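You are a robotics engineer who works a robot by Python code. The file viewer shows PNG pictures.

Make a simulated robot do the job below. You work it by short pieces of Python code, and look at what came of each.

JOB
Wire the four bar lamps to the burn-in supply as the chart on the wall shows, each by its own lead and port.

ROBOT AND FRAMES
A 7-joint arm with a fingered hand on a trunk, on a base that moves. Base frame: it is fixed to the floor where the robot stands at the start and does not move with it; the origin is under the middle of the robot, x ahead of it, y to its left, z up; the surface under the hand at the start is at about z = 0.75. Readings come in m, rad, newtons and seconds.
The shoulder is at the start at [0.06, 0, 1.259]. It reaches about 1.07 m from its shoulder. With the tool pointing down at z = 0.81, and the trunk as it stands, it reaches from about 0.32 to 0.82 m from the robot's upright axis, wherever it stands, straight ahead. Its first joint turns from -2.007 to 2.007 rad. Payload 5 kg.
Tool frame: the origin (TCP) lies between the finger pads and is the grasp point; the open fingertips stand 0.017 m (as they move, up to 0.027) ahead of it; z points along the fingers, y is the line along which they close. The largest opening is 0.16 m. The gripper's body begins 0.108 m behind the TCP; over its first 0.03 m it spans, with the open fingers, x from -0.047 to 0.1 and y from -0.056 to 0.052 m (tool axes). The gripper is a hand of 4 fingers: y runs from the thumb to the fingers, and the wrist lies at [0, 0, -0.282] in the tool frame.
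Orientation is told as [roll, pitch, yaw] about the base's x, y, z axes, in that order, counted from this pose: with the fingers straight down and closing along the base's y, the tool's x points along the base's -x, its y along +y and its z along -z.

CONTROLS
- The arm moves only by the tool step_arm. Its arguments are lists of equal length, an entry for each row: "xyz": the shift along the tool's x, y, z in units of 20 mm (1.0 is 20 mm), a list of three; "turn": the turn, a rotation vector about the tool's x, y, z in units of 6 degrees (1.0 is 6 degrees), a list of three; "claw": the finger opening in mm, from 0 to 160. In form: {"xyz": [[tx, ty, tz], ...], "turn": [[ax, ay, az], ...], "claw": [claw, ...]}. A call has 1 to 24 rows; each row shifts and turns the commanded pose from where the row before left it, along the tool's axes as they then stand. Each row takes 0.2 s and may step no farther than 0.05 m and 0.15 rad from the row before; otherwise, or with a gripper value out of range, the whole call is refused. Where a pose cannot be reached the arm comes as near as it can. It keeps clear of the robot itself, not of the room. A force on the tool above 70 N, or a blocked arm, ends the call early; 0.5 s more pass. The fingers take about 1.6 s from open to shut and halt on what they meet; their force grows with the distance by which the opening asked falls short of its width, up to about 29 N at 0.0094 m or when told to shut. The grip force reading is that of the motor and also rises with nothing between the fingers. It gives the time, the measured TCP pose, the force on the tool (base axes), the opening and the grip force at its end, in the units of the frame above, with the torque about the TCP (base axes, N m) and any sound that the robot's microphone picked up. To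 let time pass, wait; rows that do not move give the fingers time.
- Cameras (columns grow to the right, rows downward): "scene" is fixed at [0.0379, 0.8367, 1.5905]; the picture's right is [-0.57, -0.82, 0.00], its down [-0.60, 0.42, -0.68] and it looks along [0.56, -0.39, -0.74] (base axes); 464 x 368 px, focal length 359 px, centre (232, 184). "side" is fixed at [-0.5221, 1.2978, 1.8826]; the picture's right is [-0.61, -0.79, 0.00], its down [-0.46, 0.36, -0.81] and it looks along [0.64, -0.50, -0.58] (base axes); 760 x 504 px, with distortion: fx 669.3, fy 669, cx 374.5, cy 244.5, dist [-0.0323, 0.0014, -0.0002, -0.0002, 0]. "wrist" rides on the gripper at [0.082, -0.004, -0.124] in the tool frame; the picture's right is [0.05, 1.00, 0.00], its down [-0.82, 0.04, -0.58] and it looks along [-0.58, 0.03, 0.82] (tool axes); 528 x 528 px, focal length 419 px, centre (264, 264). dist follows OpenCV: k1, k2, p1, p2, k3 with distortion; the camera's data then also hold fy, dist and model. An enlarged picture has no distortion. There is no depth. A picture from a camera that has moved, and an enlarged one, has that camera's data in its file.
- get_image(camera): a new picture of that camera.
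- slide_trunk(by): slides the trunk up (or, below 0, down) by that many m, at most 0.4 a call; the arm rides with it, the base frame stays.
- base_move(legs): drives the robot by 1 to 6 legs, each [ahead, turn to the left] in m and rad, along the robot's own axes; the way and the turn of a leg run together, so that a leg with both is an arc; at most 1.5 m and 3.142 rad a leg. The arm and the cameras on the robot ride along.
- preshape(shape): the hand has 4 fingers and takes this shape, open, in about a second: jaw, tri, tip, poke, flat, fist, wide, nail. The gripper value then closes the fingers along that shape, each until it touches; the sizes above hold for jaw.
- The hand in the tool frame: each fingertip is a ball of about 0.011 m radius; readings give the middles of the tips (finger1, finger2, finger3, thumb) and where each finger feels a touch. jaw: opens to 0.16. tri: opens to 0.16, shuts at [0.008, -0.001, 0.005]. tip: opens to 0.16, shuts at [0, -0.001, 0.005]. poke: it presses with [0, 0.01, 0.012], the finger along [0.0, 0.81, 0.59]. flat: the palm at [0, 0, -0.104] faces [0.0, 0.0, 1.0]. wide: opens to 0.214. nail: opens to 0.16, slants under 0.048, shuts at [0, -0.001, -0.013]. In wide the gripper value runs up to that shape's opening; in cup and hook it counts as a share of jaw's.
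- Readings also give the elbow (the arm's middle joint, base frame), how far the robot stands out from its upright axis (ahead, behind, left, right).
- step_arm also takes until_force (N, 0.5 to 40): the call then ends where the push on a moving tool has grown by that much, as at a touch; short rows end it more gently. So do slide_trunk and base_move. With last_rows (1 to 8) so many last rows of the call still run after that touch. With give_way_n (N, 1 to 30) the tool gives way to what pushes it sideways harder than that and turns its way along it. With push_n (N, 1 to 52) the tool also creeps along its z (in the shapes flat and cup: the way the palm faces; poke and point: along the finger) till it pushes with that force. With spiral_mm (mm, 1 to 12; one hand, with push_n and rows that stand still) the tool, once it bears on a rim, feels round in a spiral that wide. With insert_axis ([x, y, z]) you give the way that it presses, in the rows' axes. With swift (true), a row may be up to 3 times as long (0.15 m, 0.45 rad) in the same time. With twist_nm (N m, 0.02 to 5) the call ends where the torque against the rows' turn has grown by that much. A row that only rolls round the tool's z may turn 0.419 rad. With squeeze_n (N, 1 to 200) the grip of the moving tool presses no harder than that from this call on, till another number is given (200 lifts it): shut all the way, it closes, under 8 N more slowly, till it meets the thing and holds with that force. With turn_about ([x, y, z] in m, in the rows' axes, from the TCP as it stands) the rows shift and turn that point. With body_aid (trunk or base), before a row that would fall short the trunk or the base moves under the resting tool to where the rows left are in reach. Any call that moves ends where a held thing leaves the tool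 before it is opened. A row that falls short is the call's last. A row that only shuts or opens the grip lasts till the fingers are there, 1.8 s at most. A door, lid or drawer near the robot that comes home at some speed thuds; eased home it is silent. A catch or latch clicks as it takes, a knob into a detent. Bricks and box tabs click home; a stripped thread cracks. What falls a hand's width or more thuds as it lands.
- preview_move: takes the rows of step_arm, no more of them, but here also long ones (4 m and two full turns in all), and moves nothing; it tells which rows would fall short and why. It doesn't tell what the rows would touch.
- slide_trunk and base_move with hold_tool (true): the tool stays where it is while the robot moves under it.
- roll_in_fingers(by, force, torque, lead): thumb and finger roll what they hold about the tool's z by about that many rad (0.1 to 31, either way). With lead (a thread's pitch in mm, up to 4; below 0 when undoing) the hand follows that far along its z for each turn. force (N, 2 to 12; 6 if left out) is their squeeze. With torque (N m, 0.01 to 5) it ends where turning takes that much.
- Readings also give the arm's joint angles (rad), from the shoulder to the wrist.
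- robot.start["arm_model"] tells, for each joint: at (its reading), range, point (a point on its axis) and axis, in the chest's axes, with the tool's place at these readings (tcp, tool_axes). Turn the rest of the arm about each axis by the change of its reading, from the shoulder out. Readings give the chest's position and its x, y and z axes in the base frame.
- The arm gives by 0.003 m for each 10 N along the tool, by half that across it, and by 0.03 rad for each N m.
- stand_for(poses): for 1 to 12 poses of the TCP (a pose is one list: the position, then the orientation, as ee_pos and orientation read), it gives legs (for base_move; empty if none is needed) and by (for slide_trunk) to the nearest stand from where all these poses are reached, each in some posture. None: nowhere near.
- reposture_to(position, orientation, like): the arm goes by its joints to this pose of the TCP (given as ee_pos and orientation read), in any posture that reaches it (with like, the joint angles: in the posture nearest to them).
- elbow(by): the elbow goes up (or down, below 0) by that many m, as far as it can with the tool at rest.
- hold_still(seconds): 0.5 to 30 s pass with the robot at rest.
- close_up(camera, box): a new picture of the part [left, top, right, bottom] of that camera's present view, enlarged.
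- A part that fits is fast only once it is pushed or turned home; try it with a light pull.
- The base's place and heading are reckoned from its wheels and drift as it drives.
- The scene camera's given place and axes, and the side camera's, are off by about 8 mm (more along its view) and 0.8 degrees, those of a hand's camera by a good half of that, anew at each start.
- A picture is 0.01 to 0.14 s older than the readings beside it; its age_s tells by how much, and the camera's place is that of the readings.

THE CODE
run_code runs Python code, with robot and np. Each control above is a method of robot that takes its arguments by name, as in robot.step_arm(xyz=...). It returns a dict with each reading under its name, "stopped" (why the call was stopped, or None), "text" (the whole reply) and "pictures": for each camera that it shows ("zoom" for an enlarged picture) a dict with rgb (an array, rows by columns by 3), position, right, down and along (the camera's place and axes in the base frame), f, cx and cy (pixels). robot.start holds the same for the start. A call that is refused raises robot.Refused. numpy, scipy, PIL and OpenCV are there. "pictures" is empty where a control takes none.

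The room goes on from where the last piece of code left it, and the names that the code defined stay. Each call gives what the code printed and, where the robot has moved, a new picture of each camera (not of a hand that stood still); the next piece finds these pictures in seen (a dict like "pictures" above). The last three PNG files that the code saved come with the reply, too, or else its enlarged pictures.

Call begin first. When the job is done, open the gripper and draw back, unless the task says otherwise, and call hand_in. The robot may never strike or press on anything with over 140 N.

Request:
begin()

```text
The code runs in /workdir/runs/start0.
time: 0.0
ee_pos: [0.5316, 0.0192, 1.0971]
orientation: [0.0, -0.001, 0.001]
contact_force: [0.8, -1.0, -0.2]
ft_torque: [0.02, 0.02, 0.0]
grip_width: 0.16
gripper_force: 0.2
shape: jaw
fingertips: [[0.03, 0.0904, 0.007], [0.0006, 0.0902, 0.0073], [-0.0305, 0.0904, 0.0066], [0.0002, -0.0921, 0.0034]]
joint angles: [-0.183, 0.312, -0.164, 2.005, -0.19, 0.969, -1.847]
elbow: [0.2144, 0.0249, 1.6174]
trunk travel left (down, up): [-0.868, 0.122]
robot x, y, heading: [0.0008, -0.0023, 0.0]
stands out: [0.587, 0.302, 0.345, 0.345]
chest position: [0.001, 0.0005, 1.2592]
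chest axes: [[1.0, 0.0, 0.0], [0.0, 1.0, -0.0001], [0.0, 0.0001, 1.0]]
at 0 s; pictures: scene, wrist, side
```

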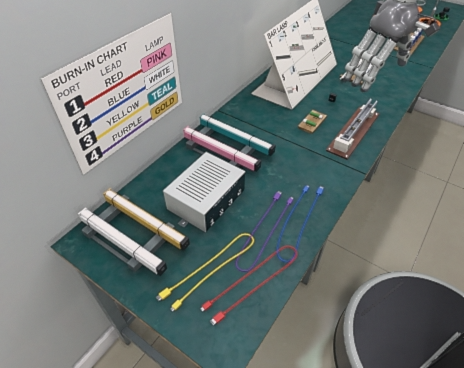

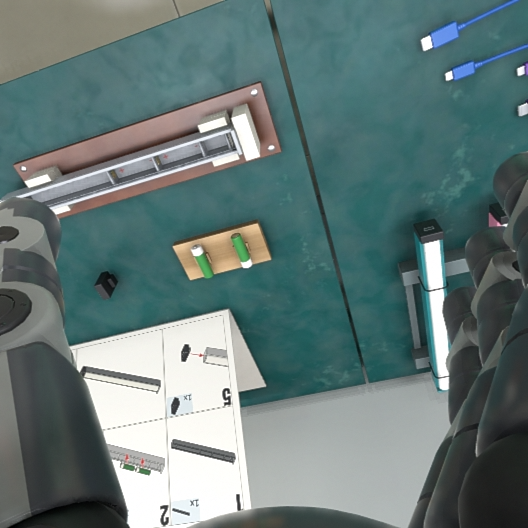

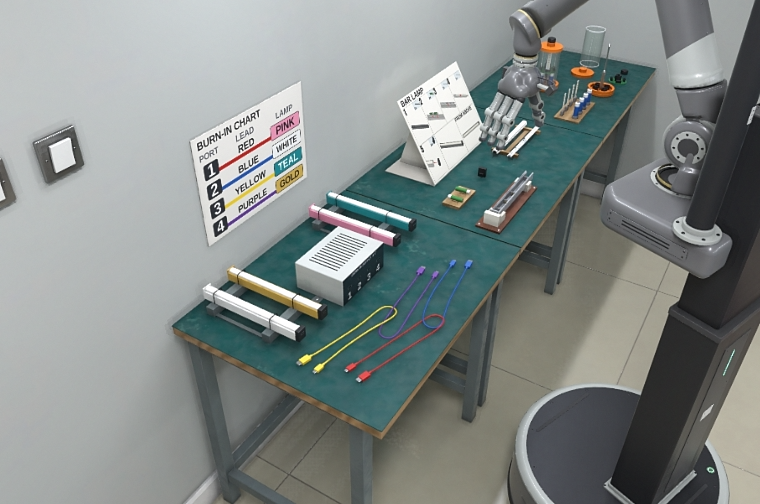

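```python
print(robot.start.keys())
for k,v in robot.start.items():
    if k!='pictures' and k!='text': print(k, v)
for c,p in robot.start['pictures'].items():
    print(c, {k:(v if k!='rgb' else v.shape) for k,v in p.items()})
r=robot.close_up(camera='side', box=[180,70,330,250])
r=robot.close_up(camera='side', box=[280,210,400,320])
r=robot.close_up(camera='side', box=[280,240,500,400])
print(r['text'])
```

```text
dict_keys(['stopped', 'text', 'time', 'ee_pos', 'orientation', 'contact_force', 'ft_torque', 'grip_width', 'gripper_force', 'shape', 'fingertips', 'joint angles', 'elbow', 'trunk travel left (down, up)', 'robot x, y, heading', 'stands out', 'chest position', 'chest axes', 'pictures', 'arm_model'])
stopped None
time 0.0
ee_pos [0.5316, 0.0192, 1.0971]
orientation [0.0, -0.001, 0.001]
contact_force [0.8, -1.0, -0.2]
ft_torque [0.02, 0.02, 0.0]
grip_width 0.16
gripper_force 0.2
shape jaw
fingertips [[0.03, 0.0904, 0.007], [0.0006, 0.0902, 0.0073], [-0.0305, 0.0904, 0.0066], [0.0002, -0.0921, 0.0034]]
joint angles [-0.183, 0.312, -0.164, 2.005, -0.19, 0.969, -1.847]
elbow [0.2144, 0.0249, 1.6174]
trunk travel left (down, up) [-0.868, 0.122]
robot x, y, heading [0.0008, -0.0023, 0.0]
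stands out [0.587, 0.302, 0.345, 0.345]
chest position [0.001, 0.0005, 1.2592]
chest axes [[1.0, 0.0, 0.0], [0.0, 1.0, -0.0001], [0.0, 0.0001, 1.0]]
arm_model {'at': [-0.18326, 0.31154, -0.16371, 2.00469, -0.19024, 0.96901, -1.84638], 'range': [[-1.95477, 1.95477], [-0.31416, 2.70526], [-2.56563, 2.56563], [0.03491, 2.56563], [-2.86234, 2.86234], [-2.86234, 2.86234], [-3.00197, 3.00197]], 'point': [[0.0599, -0.0001, -0.0999], [0.0599, -0.0001, 0.0001], [0.0949, 0.0064, 0.1105], [0.2142, 0.0219, 0.3564], [0.3338, 0.0224, 0.3006], [0.5311, 0.0188, 0.1203], [0.5311, 0.0187, 0.0503]], 'axis': [[0.0, 0.0001, -1.0], [-0.1822, 0.9833, 0.0001], [0.3014, 0.0558, 0.9519], [-0.0273, 0.9984, -0.0499], [0.7381, -0.0135, -0.6746], [0.2356, 0.8331, -0.5004], [0.0001, -0.0003, -1.0]], 'slides': [False, False, False, False, False, False, False], 'tcp': [0.5311, 0.0187, -0.1614], 'tool_axes': [[-1.0, -0.0001, -0.0001], [-0.0001, 1.0, -0.0003], [0.0001, -0.0003, -1.0]]}
scene {'position': array([0.0379, 0.8367, 1.5905]), 'right': array([-0.5722, -0.8201,  0.    ]), 'down': array([-0.6034,  0.421 , -0.6772]), 'along': array([ 0.5554, -0.3875, -0.7358]), 'f': 358.9, 'cx': 232.0, 'cy': 184.0, 'age_s': 0.095, 'rgb': (368, 464, 3)}
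wrist {'position': array([0.4488, 0.0155, 1.2211]), 'right': array([-0.0518,  0.9987, -0.0015]), 'down': array([0.8157, 0.0431, 0.5769]), 'along': array([ 0.5762,  0.0286, -0.8168]), 'f': 418.9, 'cx': 264.0, 'cy': 264.0, 'age_s': 0.026, 'rgb': (528, 528, 3)}
side {'position': array([-0.5221,  1.2978,  1.8826]), 'right': array([-0.6099, -0.7925,  0.    ]), 'down': array([-0.4621,  0.3557, -0.8124]), 'along': array([ 0.6438, -0.4955, -0.5831]), 'f': 669.3, 'cx': 374.5, 'cy': 244.5, 'fy': 669.0, 'dist': array([-0.0323,  0.0014, -0.0002, -0.0002,  0.    ]), 'model': 'radial', 'age_s': 0.114, 'rgb': (504, 760, 3)}
3.14 times; it has an f, cx and cy of its own
at 0 s; pictures: 002_zoom.png, 003_zoom.png, 004_zoom.png
```

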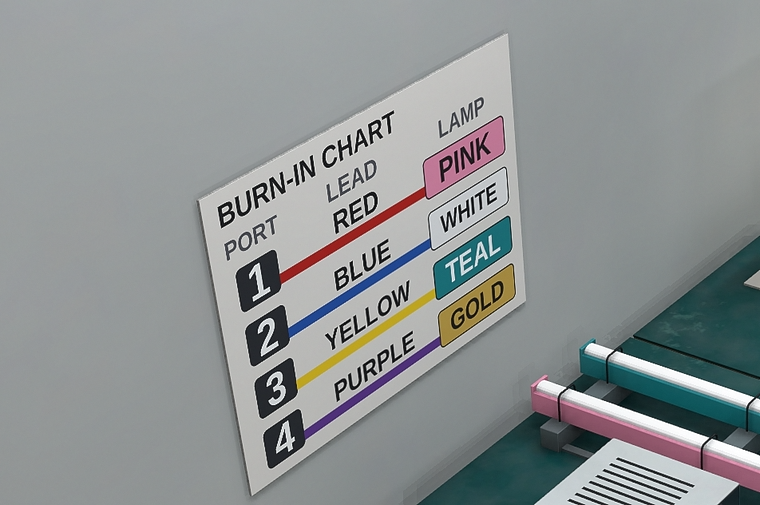

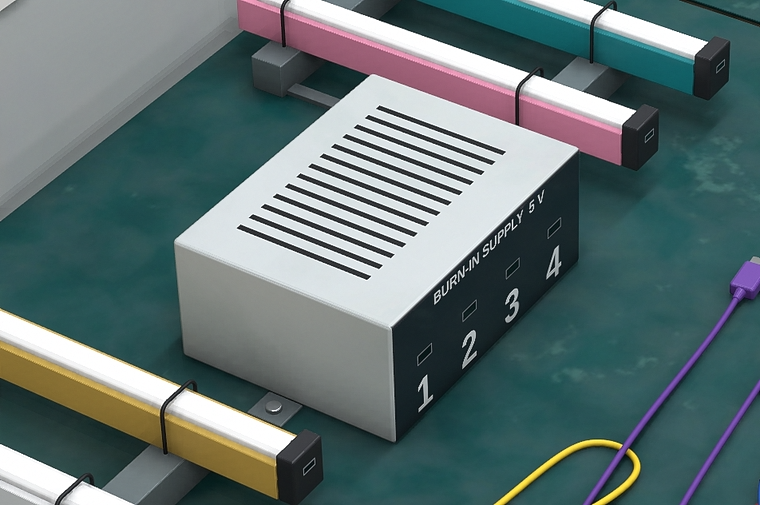

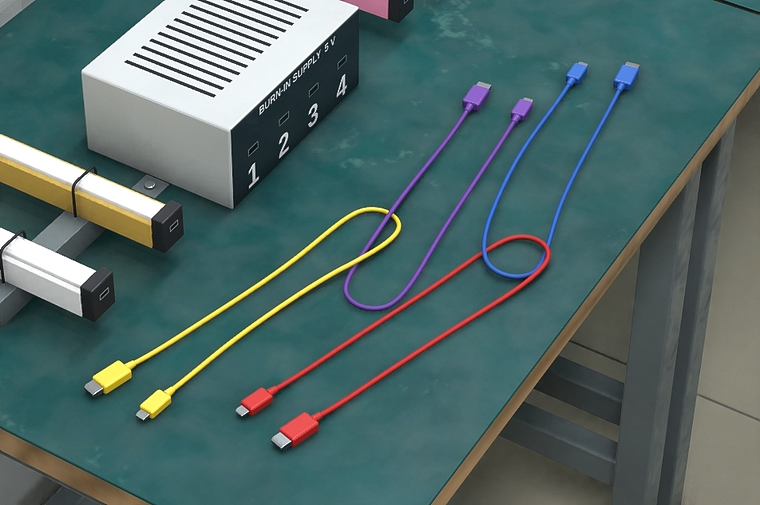

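```python
import cv2, json
from scipy.spatial.transform import Rotation as Rot
from PIL import Image, ImageDraw
np.set_printoptions(precision=4, suppress=True, linewidth=150)
def ray(p,u,v):
    fy=p.get('fy',p['f'])
    x=(u-p['cx'])/p['f']; y=(v-p['cy'])/fy
    if 'dist' in p and p['dist'] is not None:
        K=np.array([[p['f'],0,p['cx']],[0,fy,p['cy']],[0,0,1]])
        x,y=cv2.undistortPoints(np.array([[[u,v]]],float),K,np.array(p['dist'],float))[0,0]
    d=np.array(p['right'])*x+np.array(p['down'])*y+np.array(p['along'])
    return np.array(p['position'],float),d/np.linalg.norm(d)
def onz(p,u,v,z):
    o,d=ray(p,u,v); return o+d*(z-o[2])/d[2]
def proj(p,X):
    d=np.array(X)-p['position']; z=d@p['along']
    x=d@p['right']/z; y=d@p['down']/z
    if 'dist' in p and p['dist'] is not None:
        k=p['dist']; r2=x*x+y*y; s=1+k[0]*r2+k[1]*r2*r2; x*=s;y*=s
    return np.array([p['cx']+p['f']*x,p['cy']+p.get('fy',p['f'])*y])
def tri(obs):
    A=np.zeros((3,3));b=np.zeros(3);rs=[]
    for p,u,v in obs:
        o,d=ray(p,u,v);M=np.eye(3)-np.outer(d,d);A+=M;b+=M@o;rs.append((o,M))
    X=np.linalg.solve(A,b)
    return X,[round(float(np.linalg.norm(M@(X-o))),4) for o,M in rs]
S=robot.start['pictures']
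for n,(u,v) in dict(yA=(304,360),yC=(319,368),rC=(351,367),rA=(364,376),pA=(421,270),pC=(436,274),bC=(452,263),bA=(469,263),
   t_fl=(380,432),t_bl=(173,326),t_fr=(523,247),t_br=(340,193),sup_fl=(343,305),sup_fr=(383,267),sup_bl=(298,290)).items():
    print(n,onz(S['side'],u,v,0.75))
print()
for n,(u,v) in dict(yA=(165,293),yC=(178,305),rC=(207,306),rA=(219,317),pA=(277,196),pC=(290,201),bC=(306,189),bA=(321,190),t_bl=(51,246),sup_fl=(206,231)).items():
    print(n,onz(S['scene'],u,v,0.75))
for n,(u,v) in dict(bA=(440,36),bC=(461,71)).items():
    print(n,onz(S['wrist'],u,v,0.75))
print(tri([(S['side'],301,333),(S['scene'],161,268)]))
print(tri([(S['side'],323,312),(S['scene'],185,243)]))
print(tri([(S['side'],397,240),(S['scene'],257,165)]))
print(tri([(S['side'],413,225),(S['scene'],271,151)]))
print(tri([(S['side'],343,282),(S['scene'],203,213)]))
print(tri([(S['side'],383,242),(S['scene'],245,172)]))
```

```text
yA [0.4613 0.7493 0.75  ]
yC [0.4186 0.7357 0.75  ]
rC [0.3761 0.6752 0.75  ]
rA [0.3352 0.6682 0.75  ]
pA [0.5547 0.3073 0.75  ]
pC [0.5161 0.2865 0.75  ]
bC [0.5259 0.2178 0.75  ]
bA [0.4969 0.1801 0.75  ]
t_fl [0.1882 0.7366 0.75  ]
t_bl [0.7584 0.9449 0.75  ]
t_fr [0.4566 0.0026 0.75  ]
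t_br [1.0245 0.249  0.75  ]
sup_fl [0.5658 0.5629 0.75  ]
sup_fr [0.6292 0.382  0.75  ]
sup_bl [0.6881 0.6224 0.75  ]

yA [0.4655 0.7416 0.75  ]
yC [0.4198 0.7302 0.75  ]
rC [0.3774 0.6738 0.75  ]
rA [0.3382 0.6648 0.75  ]
pA [0.5515 0.3089 0.75  ]
pC [0.5133 0.2893 0.75  ]
bC [0.5218 0.2156 0.75  ]
bA [0.4917 0.1799 0.75  ]
t_bl [0.767  0.9341 0.75  ]
sup_fl [0.5658 0.5584 0.75  ]
bA [0.4948 0.1924 0.75  ]
bC [0.5253 0.2235 0.75  ]
(array([0.515 , 0.7216, 0.7806]), [0.0006, 0.0006])
(array([0.5492, 0.6342, 0.7758]), [0.0006, 0.0006])
(array([0.6701, 0.2985, 0.7828]), [0.0007, 0.0007])
(array([0.6802, 0.2328, 0.8018]), [0.0005, 0.0005])
(array([0.5802, 0.5529, 0.8127]), [0.002, 0.002])
(array([0.6248, 0.3834, 0.8381]), [0.0023, 0.0023])
at 0 s; pictures: none, as the robot has not moved
```

```python
R0=np.diag([-1.,1,-1])
def Rof(o): return Rot.from_euler('xyz',o).as_matrix()@R0
def Oof(R): return Rot.from_matrix(R@R0).as_euler('xyz')
ST={'r':robot.start,'claw':160.}
def upd(r):
    ST['r']=r; return r
def pose():
    r=ST['r']; return np.array(r['ee_pos']),Rof(r['orientation'])
def brief(r=None):
    r=r or ST['r']
    print('t',r['time'],'stop',r['stopped'],'p',r['ee_pos'],'o',r['orientation'],'F',r['contact_force'],'T',r['ft_torque'],'w',r['grip_width'],'gf',r['gripper_force'])
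    std={'stopped','text','time','ee_pos','orientation','contact_force','ft_torque','grip_width','gripper_force','shape','fingertips','joint angles','elbow','trunk travel left (down, up)','robot x, y, heading','stands out','chest position','chest axes','pictures','arm_model'}
    for k in r:
        if k not in std: print('   ',k,':',r[k])
r=upd(robot.base_move(legs=[[0,1.80],[0.24,0],[0,-1.449]]))
print(r['text'])
```

```text
time: 9.9
ee_pos: [0.4458, 0.4163, 1.0975]
orientation: [0.001, 0.0, 0.328]
contact_force: [0.4, 0.3, 0.7]
ft_torque: [0.01, 0.01, -0.01]
grip_width: 0.16
gripper_force: 0.0
shape: jaw
fingertips: [[0.0299, 0.0902, 0.0059], [0.0004, 0.0899, 0.0055], [-0.0302, 0.0907, 0.0064], [0.0002, -0.0921, 0.0034]]
joint angles: [-0.182, 0.312, -0.162, 2.004, -0.19, 0.969, -1.847]
elbow: [0.1435, 0.3179, 1.6156]
trunk travel left (down, up): [-0.868, 0.122]
robot x, y, heading: [-0.0498, 0.2282, 0.332]
stands out: [0.587, 0.302, 0.345, 0.345]
chest position: [-0.0507, 0.227, 1.26]
chest axes: [[0.9459, 0.3245, 0.0], [-0.3245, 0.9459, -0.0001], [0.0, 0.0001, 1.0]]
at 10 s; pictures: scene, wrist, side
```

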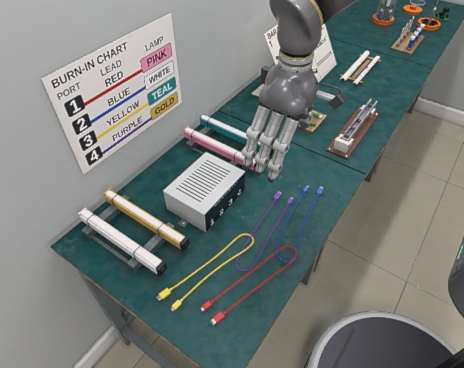

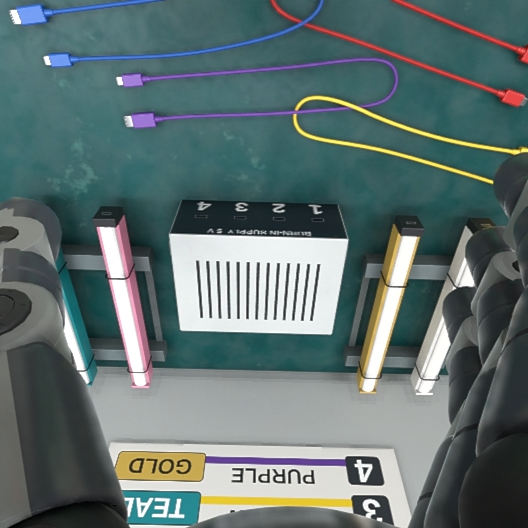

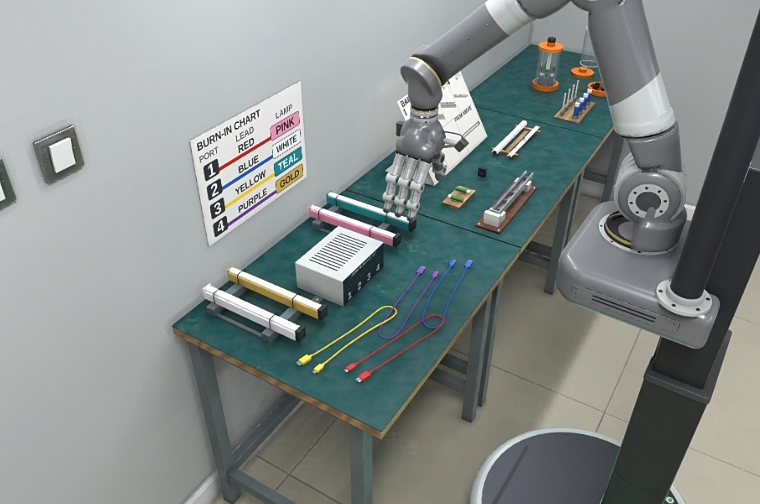

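```python
def claw(w,n=1,**kw):
    ST['claw']=float(w)
    return upd(robot.step_arm(xyz=[[0,0,0]]*n,turn=[[0,0,0]]*n,claw=[float(w)]*n,**kw))
for sh in ['tip','nail']:
    r=upd(robot.preshape(shape=sh)); print(sh,r['grip_width'],r['fingertips'])
    for w in [60,40,30,20,16,10]:
        r=claw(w,2); print(w,r['grip_width'],r['fingertips'],r['ee_pos'],r['orientation'])
    if sh=='tip':
        p=robot.close_up(camera='side',box=[370,110,490,240])['pictures']['zoom']; Image.fromarray(p['rgb']).save('tip.png')
print(r['text'])
p=robot.close_up(camera='side',box=[370,110,490,240])['pictures']['zoom']; Image.fromarray(p['rgb']).save('nail.png')
p=robot.close_up(camera='scene',box=[220,70,340,200])['pictures']['zoom']; Image.fromarray(p['rgb']).save('nail2.png')
```

```text
tip 0.16 [[0.0297, 0.1241, -0.0142], [0.0004, 0.0899, 0.0055], [-0.0296, 0.1241, -0.0148], [-0.0005, -0.0925, 0.0041]]
60 0.0599 [[0.0297, 0.1241, -0.0142], [0.0007, 0.0399, 0.0063], [-0.0296, 0.1241, -0.0148], [-0.0001, -0.0428, 0.0048]] [0.4458, 0.4164, 1.0975] [-0.001, -0.001, 0.333]
40 0.0408 [[0.0295, 0.1209, -0.011], [-0.0004, 0.0298, 0.0059], [-0.0299, 0.1215, -0.0113], [0.0005, -0.0328, 0.004]] [0.4458, 0.4164, 1.0975] [-0.001, -0.001, 0.333]
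30 0.029 [[0.0304, 0.1223, -0.0126], [0.0001, 0.025, 0.0063], [-0.0297, 0.1244, -0.0148], [0.0014, -0.0276, 0.0046]] [0.4457, 0.4164, 1.0975] [-0.001, -0.001, 0.333]
20 0.0201 [[0.0299, 0.1248, -0.0156], [0.0003, 0.0205, 0.0066], [-0.0294, 0.1247, -0.0152], [0.0, -0.0221, 0.0036]] [0.4457, 0.4164, 1.0975] [-0.001, -0.001, 0.333]
16 0.0157 [[0.0297, 0.1224, -0.0119], [0.0006, 0.0183, 0.0061], [-0.0297, 0.1237, -0.0138], [0.0003, -0.021, 0.0041]] [0.4458, 0.4164, 1.0975] [-0.001, -0.001, 0.333]
10 0.0103 [[0.03, 0.1168, -0.0079], [0.0001, 0.0154, 0.0058], [-0.0297, 0.1229, -0.0142], [0.0004, -0.0162, 0.0048]] [0.4457, 0.4164, 1.0975] [-0.001, -0.001, 0.333]
nail 0.16 [[0.0304, 0.1231, -0.0133], [-0.0001, 0.0896, 0.0072], [-0.0299, 0.1247, -0.0153], [0.0003, -0.0878, 0.0066]]
60 0.0598 [[0.0306, 0.1247, -0.015], [0.0004, 0.04, -0.0034], [-0.0299, 0.1247, -0.0153], [0.0, -0.0436, -0.0035]] [0.4458, 0.4164, 1.0975] [-0.001, -0.001, 0.333]
40 0.0385 [[0.0304, 0.123, -0.0134], [0.0001, 0.0303, -0.0122], [-0.0299, 0.1247, -0.0153], [0.0004, -0.0333, -0.0136]] [0.4458, 0.4164, 1.0975] [-0.001, -0.001, 0.333]
30 0.0286 [[0.0303, 0.1249, -0.0151], [0.001, 0.0257, -0.011], [-0.0307, 0.1244, -0.0144], [-0.0001, -0.0283, -0.014]] [0.4457, 0.4164, 1.0975] [-0.001, -0.001, 0.333]
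20 0.0193 [[0.0303, 0.1249, -0.0151], [0.0006, 0.0198, -0.0113], [-0.0306, 0.1187, -0.0092], [0.0002, -0.0234, -0.0142]] [0.4458, 0.4164, 1.0975] [-0.001, -0.001, 0.333]
16 0.0152 [[0.03, 0.122, -0.0116], [-0.0001, 0.0175, -0.0117], [-0.0305, 0.1236, -0.0156], [0.0007, -0.0203, -0.0129]] [0.4458, 0.4164, 1.0975] [-0.001, -0.001, 0.333]
10 0.0091 [[0.0297, 0.1225, -0.0129], [-0.0001, 0.0151, -0.012], [-0.03, 0.1235, -0.014], [0.0, -0.018, -0.0132]] [0.4457, 0.4164, 1.0975] [-0.001, -0.001, 0.333]
time: 29.2
ee_pos: [0.4457, 0.4164, 1.0975]
orientation: [-0.001, -0.001, 0.333]
contact_force: [0.3, -0.3, -0.9]
mean force: [0.06, 0.06, -0.29]
ft_torque: [-0.01, 0.03, -0.02]
grip_width: 0.0091
gripper_force: 0.1
shape: nail
fingertips: [[0.0297, 0.1225, -0.0129], [-0.0001, 0.0151, -0.012], [-0.03, 0.1235, -0.014], [0.0, -0.018, -0.0132]]
joint angles: [-0.182, 0.312, -0.162, 2.004, -0.19, 0.969, -1.847]
elbow: [0.1435, 0.3179, 1.6156]
joints allow a turn about the tool's z of: [6.283, -1.222]
trunk travel left (down, up): [-0.868, 0.122]
robot x, y, heading: [-0.0498, 0.2282, 0.332]
stands out: [0.587, 0.302, 0.345, 0.345]
chest position: [-0.0507, 0.227, 1.26]
chest axes: [[0.9458, 0.3247, -0.0001], [-0.3247, 0.9458, -0.0001], [0.0, 0.0001, 1.0]]
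at 29 s; pictures: scene, wrist, side, tip.png, nail.png, nail2.png
```

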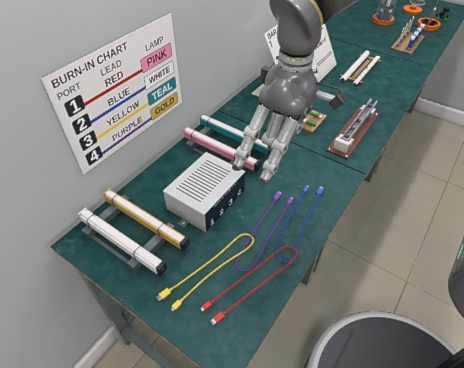

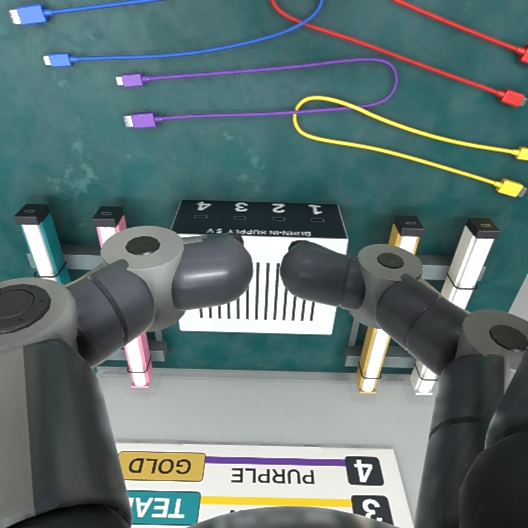

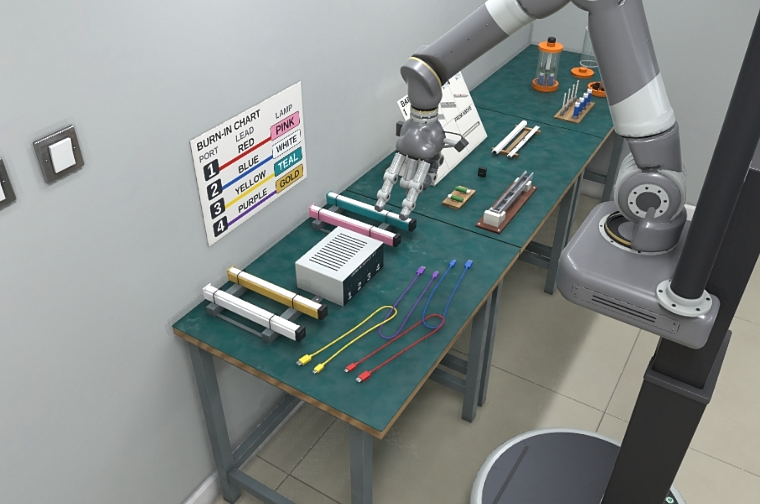

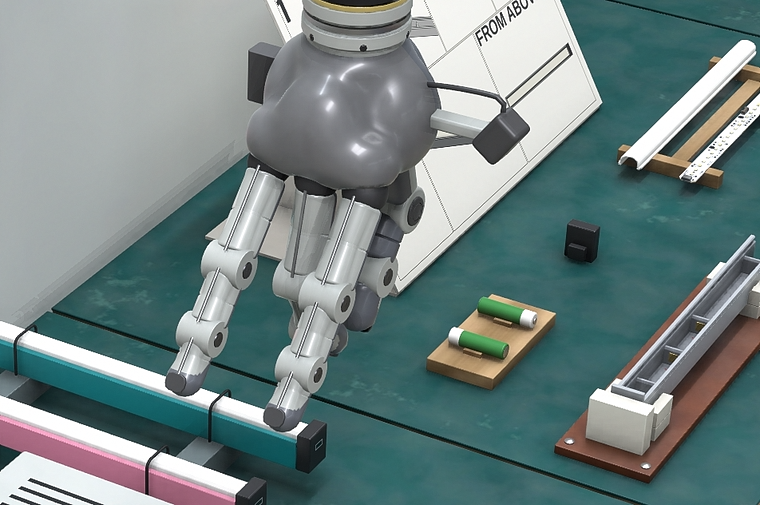

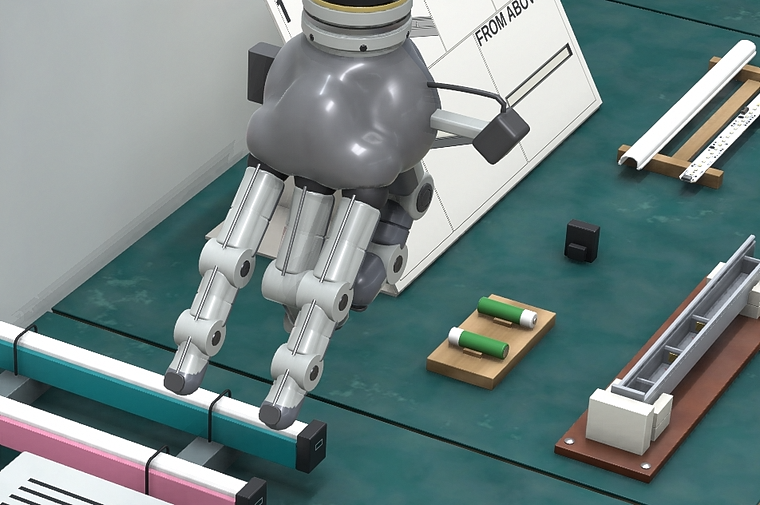

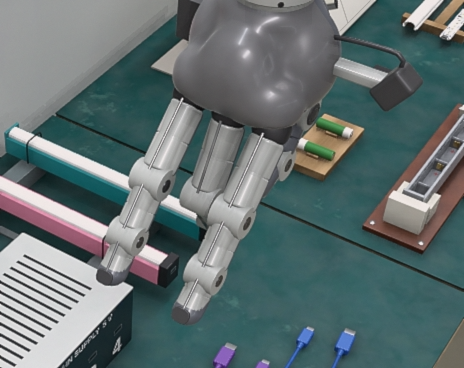

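```python
def zoom(cam,box,name=None,rot=False):
    p=robot.close_up(camera=cam,box=[int(round(b)) for b in box])['pictures']['zoom']
    if name:
        im=Image.fromarray(p['rgb'])
        if rot: im=im.rotate(180)
        im.save(name)
    return p
p=zoom('wrist',[160,170,370,380],'a.png')
p=zoom('wrist',[220,215,310,305],'b.png')
print({k:(v if k!='rgb' else v.shape) for k,v in p.items()})
p=zoom('wrist',[0,0,88,88],'c.png')
```

```text
{'position': array([0.3698, 0.3879, 1.221 ]), 'right': array([-0.3729,  0.9278,  0.0005]), 'down': array([0.7579, 0.3043, 0.5771]), 'along': array([ 0.5352,  0.2156, -0.8167]), 'f': 2457.6, 'cx': 258.1, 'cy': 287.5, 'age_s': 0.048, 'rgb': (528, 528, 3)}
at 29 s; pictures: a.png, b.png, c.png
```

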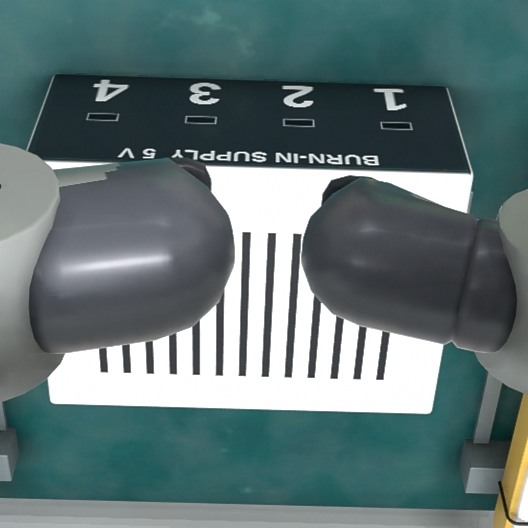

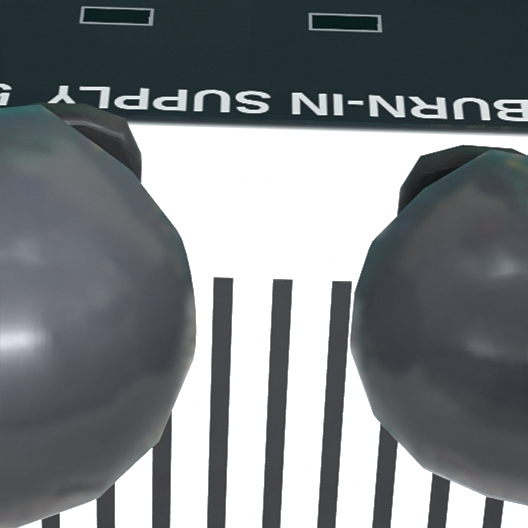

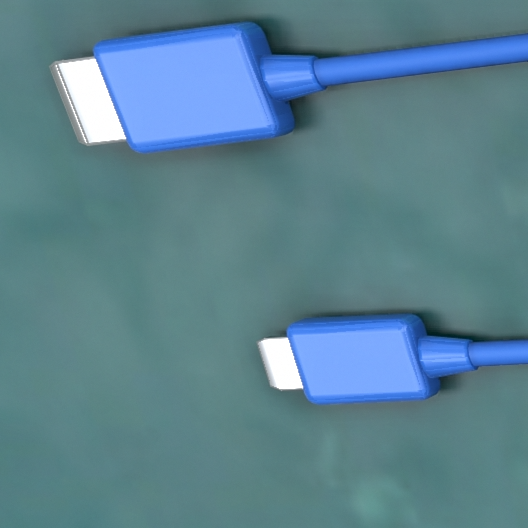

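```python
H0=0.351; O0=np.array([0.598,0.472,0.0])
def RW(): return Rot.from_euler('z',H0).as_matrix()
def W(u,v,z): return O0+RW()@np.array([u,v,z])
def toW(X): return RW().T@(np.array(X)-O0)
def RT(yaw=0,pitch=0,roll=0):   # degrees, in work frame; pitch>0: fingers point forward
    return Rof([np.radians(roll),-np.radians(pitch),H0+np.radians(yaw)])
def rows_to(p0,Ra,p1,Rb,step=0.035,ang=0.11,nmin=1):
    rv=Rot.from_matrix(Ra.T@Rb).as_rotvec()
    n=max(nmin,int(np.ceil(np.linalg.norm(p1-p0)/step)),int(np.ceil(np.linalg.norm(rv)/ang)))
    xyz=[];turn=[];R=Ra.copy()
    for i in range(n):
        xyz.append((R.T@((p1-p0)/n)/0.02).tolist()); turn.append((np.degrees(rv/n)/6).tolist())
        R=R@Rot.from_rotvec(rv/n).as_matrix()
    return xyz,turn
def goto(p1,R1=None,w=None,step=0.035,ang=0.11,fix=1,tolp=0.0012,tola=0.008,**kw):
    p1=np.array(p1,float)
    if w is not None: ST['claw']=float(w)
    if R1 is None: R1=pose()[1]
    for it in range(fix+1):
        p0,Ra=pose()
        if it>0 and np.linalg.norm(p1-p0)<tolp and Rot.from_matrix(Ra.T@R1).magnitude()<tola: break
        xyz,turn=rows_to(p0,Ra,p1,R1,step,ang)
        for i in range(0,len(xyz),24):
            r=upd(robot.step_arm(xyz=xyz[i:i+24],turn=turn[i:i+24],claw=[ST['claw']]*len(xyz[i:i+24]),**kw))
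            if r['stopped']:
                print('STOPPED',r['stopped']); return r
    return r
def prev(p1,R1):
    p0,Ra=pose(); xyz,turn=rows_to(p0,Ra,np.array(p1),R1,0.05,0.14)
    return robot.preview_move(xyz=xyz[:24],turn=turn[:24],claw=[ST['claw']]*len(xyz[:24]))['text']
def snap(cam='wrist'):
    r=robot.get_image(camera=cam); p=r['pictures'][cam]
    p['tp'],p['tR']=pose(); return p
claw(160,2)
r=goto(W(-0.08,0,0.98),RT(0,0)); brief(); print(r['joint angles'],r['chest position'])
g=robot.get_image(camera='wrist'); print(g['text'],g.keys())
for tgt in [(W(-0.05,0,0.90),RT(0,30)),(W(-0.02,0.27,0.79),RT(0,30)),(W(-0.02,-0.27,0.79),RT(0,30))]:
    print(prev(*tgt))
```

```text
t 33.1 stop None p [0.5222, 0.4442, 0.9811] o [-0.002, 0.0, 0.354] F [0.2, 0.1, 0.5] T [0.03, 0.04, -0.03] w 0.1597 gf 0.1
    joints allow a turn about the tool's z of : [6.283, -1.745]
[-0.122, 0.667, -0.11, 1.78, -0.112, 0.813, -1.848] [-0.0504, 0.2269, 1.26]
taken dict_keys(['stopped', 'text', 'taken', 'pictures'])
every row is in reach
fingertips at the last pose, as now bent (base frame): [[0.476, 0.56, 0.895], [0.52, 0.543, 0.894], [0.523, 0.579, 0.928], [0.582, 0.369, 0.896]]
every row is in reach
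fingertips at the last pose, as now bent (base frame): [[0.412, 0.823, 0.785], [0.456, 0.807, 0.783], [0.458, 0.843, 0.817], [0.518, 0.633, 0.786]]
every row is in reach
fingertips at the last pose, as now bent (base frame): [[0.598, 0.317, 0.785], [0.642, 0.3, 0.784], [0.645, 0.336, 0.818], [0.704, 0.126, 0.787]]
at 33 s; pictures: scene, wrist, side
```

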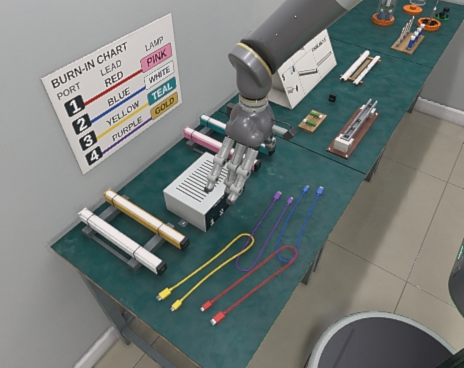

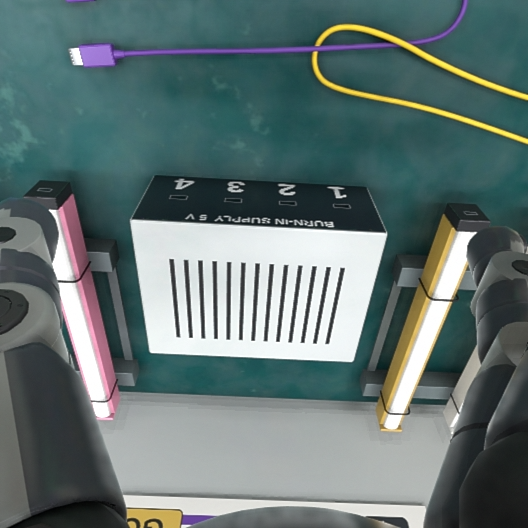

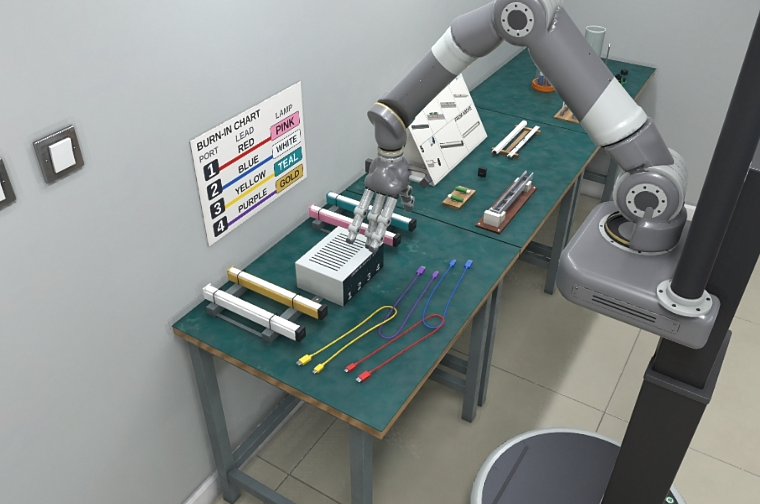

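```python
V=[snap()]
views=[((-0.08,0,0.93),(0,0,0)),((-0.10,0.06,0.93),(-25,5,0)),((-0.10,-0.06,0.93),(25,5,0)),((-0.14,0,0.90),(0,20,0)),((-0.12,0.0,0.87),(0,30,0)),
 ((-0.12,0.08,0.92),(-20,20,0)),((-0.12,-0.08,0.92),(20,20,0)),((-0.06,0,0.97),(0,-15,0)),((-0.10,0.03,0.96),(0,0,-15)),((-0.10,-0.03,0.96),(0,0,15)),((-0.06,0.05,0.95),(-50,0,0)),((-0.06,-0.05,0.95),(50,0,0)),((-0.15,0,0.95),(0,0,0))]
for p,o in views:
    r=goto(W(*p),RT(*o),fix=0)
    if r['stopped']: break
    robot.hold_still(seconds=0.5); upd(robot.hold_still(seconds=0.5))
    V.append(snap()); print(toW(r['ee_pos']),r['orientation'],ST['r']['ee_pos'],ST['r']['orientation'],r['joint angles'],r['chest position'])
def sheet(ims,cols,name,sz=None):
    if sz: ims=[cv2.resize(i,(sz,sz),interpolation=cv2.INTER_AREA) for i in ims]
    h,w=ims[0].shape[:2]; rows=(len(ims)+cols-1)//cols
    out=np.zeros((rows*h,cols*w,3),np.uint8)
    for i,m in enumerate(ims): out[i//cols*h:(i//cols+1)*h,i%cols*w:(i%cols+1)*w]=m
    Image.fromarray(out).save(name)
sheet([v['rgb'] for v in V],4,'sheet.png',396)
for v in V:
    print(v['tR'].T@(v['position']-v['tp']), v['tR'].T@v['along'], v['tR'].T@v['right'])
```

```text
[-0.0802  0.0012  0.9309] [-0.002, 0.0, 0.354] [0.5222, 0.4454, 0.9312] [-0.002, 0.0, 0.354] [-0.11, 0.763, -0.091, 1.772, -0.082, 0.714, -1.82] [-0.0507, 0.227, 1.26]
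[-0.1016  0.059   0.9284] [0.005, -0.094, -0.088] [0.4821, 0.4928, 0.9284] [0.003, -0.094, -0.087] [-0.37, 0.717, -0.239, 1.913, 0.106, 0.529, -1.306] [-0.0506, 0.2268, 1.2604]
[-0.1027 -0.0591  0.93  ] [0.001, -0.088, 0.794] [0.522, 0.3813, 0.9299] [0.0, -0.086, 0.791] [0.166, 0.7, 0.079, 1.908, -0.143, 0.536, -2.272] [-0.0507, 0.2269, 1.26]
[-0.1383  0.0007  0.9006] [0.002, -0.353, 0.347] [0.468, 0.4252, 0.9006] [0.0, -0.353, 0.35] [-0.01, 0.668, 0.035, 2.243, 0.258, -0.147, -1.742] [-0.0507, 0.2268, 1.26]
[-0.1192  0.0016  0.8685] [0.002, -0.517, 0.349] [0.4852, 0.4324, 0.8681] [0.002, -0.517, 0.349] [0.07, 0.794, 0.115, 2.269, 0.284, -0.51, -1.627] [-0.0508, 0.227, 1.2601]
[-0.1206  0.0802  0.9217] [0.003, -0.345, -0.006] [0.4552, 0.506, 0.9206] [-0.001, -0.348, 0.0] [-0.721, 0.721, -0.476, 2.136, 0.806, 0.127, -1.698] [-0.0501, 0.2288, 1.2597]
[-0.1174 -0.0811  0.92  ] [-0.001, -0.349, 0.708] [0.5156, 0.355, 0.9201] [-0.003, -0.351, 0.702] [0.524, 0.689, 0.332, 2.138, 0.061, 0.072, -2.337] [-0.0503, 0.2293, 1.2597]
[-0.0603 -0.0017  0.9693] [0.001, 0.259, 0.349] [0.5419, 0.4496, 0.9689] [0.001, 0.259, 0.351] [-0.112, 0.892, -0.127, 1.408, -0.255, 1.307, -1.998] [-0.0504, 0.229, 1.2597]
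[-0.0987  0.0299  0.9611] [-0.259, 0.0, 0.351] [0.4933, 0.4667, 0.9607] [-0.257, 0.002, 0.354] [-0.468, 0.728, -0.311, 1.808, -0.283, 0.796, -1.511] [-0.0515, 0.2291, 1.2576]
[-0.1    -0.0317  0.9604] [0.254, 0.004, 0.353] [0.5149, 0.4079, 0.9605] [0.252, 0.004, 0.353] [0.236, 0.703, 0.101, 1.812, 0.075, 0.812, -2.187] [-0.0514, 0.2289, 1.2576]
[-0.0594  0.0488  0.9518] [0.004, 0.005, -0.528] [0.5255, 0.4973, 0.9518] [0.005, 0.005, -0.526] [-0.356, 0.789, -0.323, 1.688, 0.136, 0.843, -1.079] [-0.0517, 0.2292, 1.2577]
[-0.0583 -0.0497  0.9484] [-0.003, 0.002, 1.225] [0.5603, 0.4052, 0.9484] [-0.003, 0.002, 1.225] [0.136, 0.768, 0.115, 1.691, -0.339, 0.801, -2.627] [-0.0516, 0.2292, 1.2576]
[-0.1502  0.0004  0.9516] [-0.003, 0.001, 0.349] [0.4566, 0.4212, 0.9515] [0.0, 0.001, 0.352] [-0.117, 0.606, -0.094, 2.016, -0.049, 0.609, -1.799] [-0.0513, 0.2289, 1.2579]
[ 0.082  -0.0027 -0.1238] [-0.5758  0.0287  0.8171] [0.0519 0.9986 0.0016]
[ 0.0818 -0.0044 -0.1235] [-0.5783  0.03    0.8152] [0.0538 0.9986 0.0013]
[ 0.0819 -0.0039 -0.1236] [-0.576   0.0327  0.8169] [ 0.0536  0.9985 -0.0021]
[ 0.0802 -0.0042 -0.125 ] [-0.577   0.0279  0.8164] [0.0506 0.9987 0.0017]
[ 0.0815 -0.004  -0.1221] [-0.576   0.0304  0.8169] [ 0.0506  0.9987 -0.0013]
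[ 0.0811 -0.0059 -0.1245] [-0.576   0.0305  0.8169] [ 0.0522  0.9986 -0.0005]
[ 0.0803 -0.0051 -0.1242] [-0.5749  0.0293  0.8176] [ 0.0486  0.9988 -0.0016]
[ 0.0823 -0.0041 -0.1234] [-0.5754  0.0297  0.8173] [0.0523 0.9986 0.0006]
[ 0.0815 -0.0045 -0.1241] [-0.5773  0.0294  0.816 ] [0.051  0.9988 0.    ]
[ 0.0814 -0.005  -0.1244] [-0.576   0.0275  0.817 ] [0.0489 0.9988 0.0008]
[ 0.0816 -0.0045 -0.1245] [-0.5776  0.031   0.8157] [ 0.0528  0.9986 -0.0004]
[ 0.0812 -0.0029 -0.1252] [-0.5769  0.0305  0.8163] [0.0539 0.9986 0.0008]
[ 0.0802 -0.0038 -0.1237] [-0.5771  0.03    0.8162] [ 0.0514  0.9987 -0.0004]
[ 0.0815 -0.0034 -0.1234] [-0.5769  0.0295  0.8163] [0.052  0.9987 0.0006]
at 69 s; pictures: scene, wrist, side, sheet.png
```

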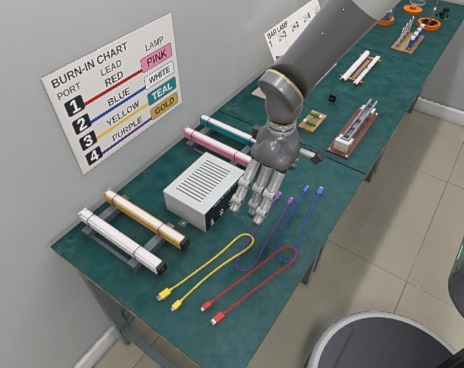

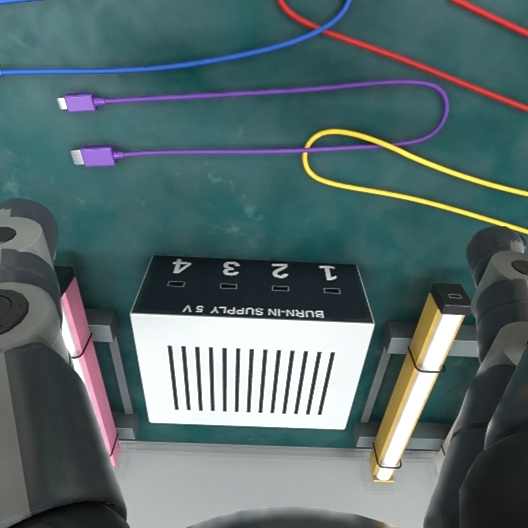

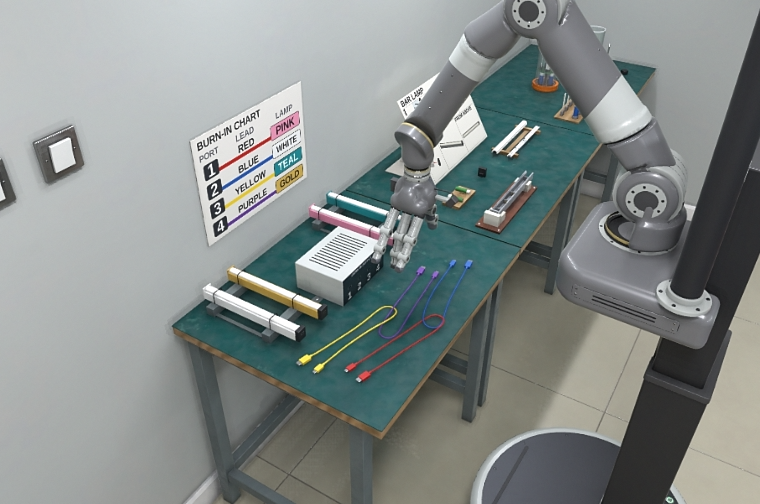

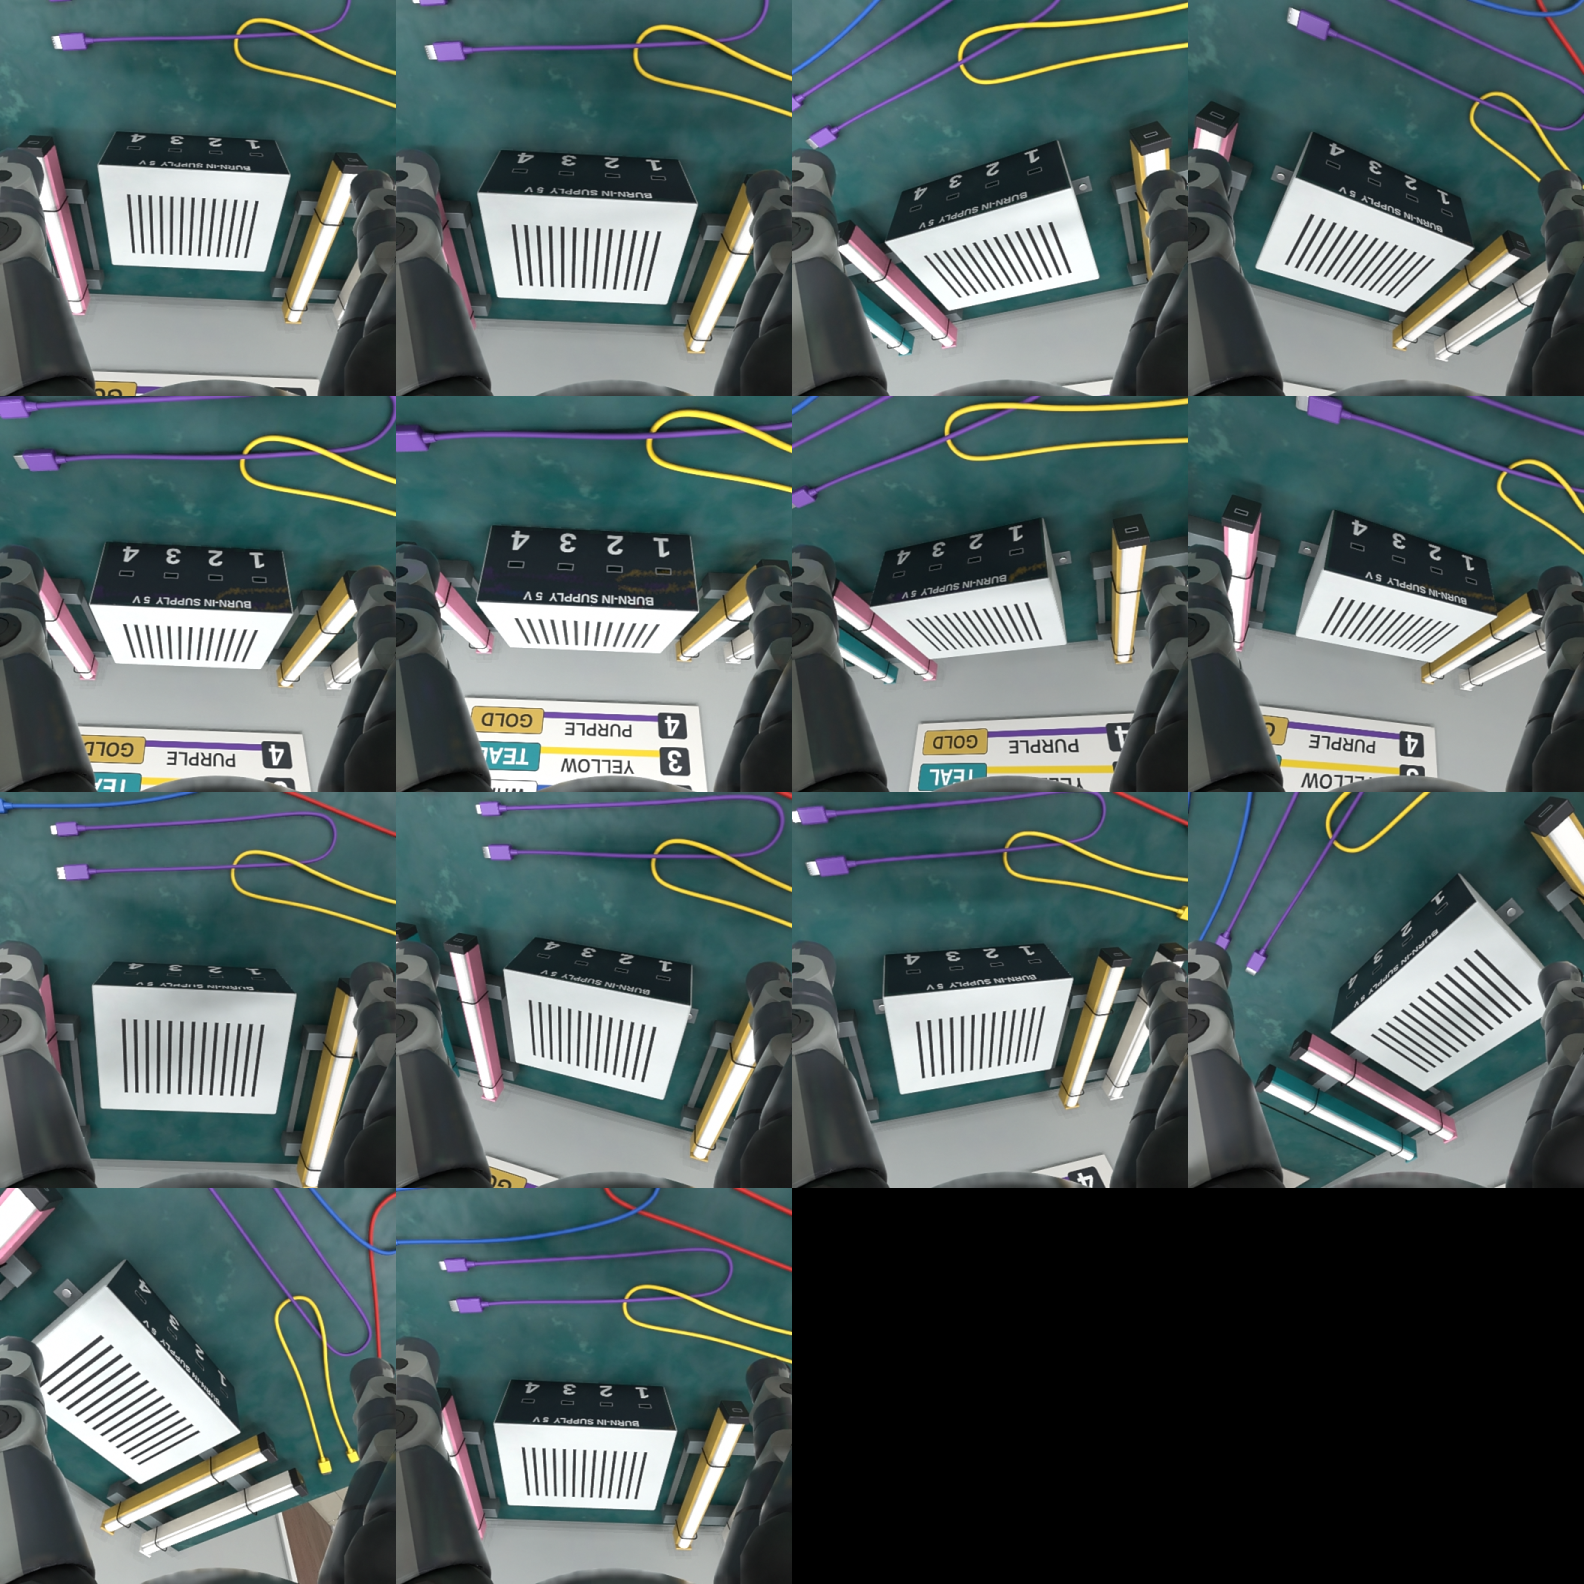

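```python
X1,e=tri([(V[0],132,220),(V[-1],131,314),(V[5],108,269)]);print(toW(X1),e)
X2,e=tri([(V[0],386,232),(V[-1],374,322),(V[5],403,285)]);print(toW(X2),e)
X3,e=tri([(V[0],149,352),(V[-1],148,422),(V[5],154,334)]);print(toW(X3),e)
X4,e=tri([(V[0],354,361),(V[-1],345,429),(V[5],361,343)]);print(toW(X4),e)
def ortho(p,org,ex,ey,nx,ny,res):
    gx,gy=np.meshgrid(np.arange(nx),np.arange(ny))
    X=org[None,None]+gx[...,None]*res*ex+gy[...,None]*res*ey
    d=X-p['position']; z=d@p['along']
    mx=(p['cx']+p['f']*(d@p['right'])/z-0.5).astype(np.float32); my=(p['cy']+p['f']*(d@p['down'])/z-0.5).astype(np.float32)
    return cv2.remap(p['rgb'],mx,my,cv2.INTER_CUBIC)
eu,ev,ez=RW().T
ims=[ortho(v,W(0.17,0.11,0.833),-ev,-eu,440,440,0.0005) for v in V]
sheet(ims,5,'sheet.png',300)
ims=[ortho(v,W(0.0,0.11,0.85),-ev,-ez,440,240,0.0005) for v in V]
sheet(ims,4,'sheet2.png')
```

```text
[-0.0021 -0.0957  0.8267] [0.0008, 0.0005, 0.0004]
[-0.0057  0.0961  0.8309] [0.0016, 0.0018, 0.002]
[ 0.1373 -0.0951  0.8303] [0.0008, 0.002, 0.0021]
[0.1351 0.0991 0.8326] [0.0015, 0.0027, 0.0034]
at 69 s; pictures: sheet.png, sheet2.png
```

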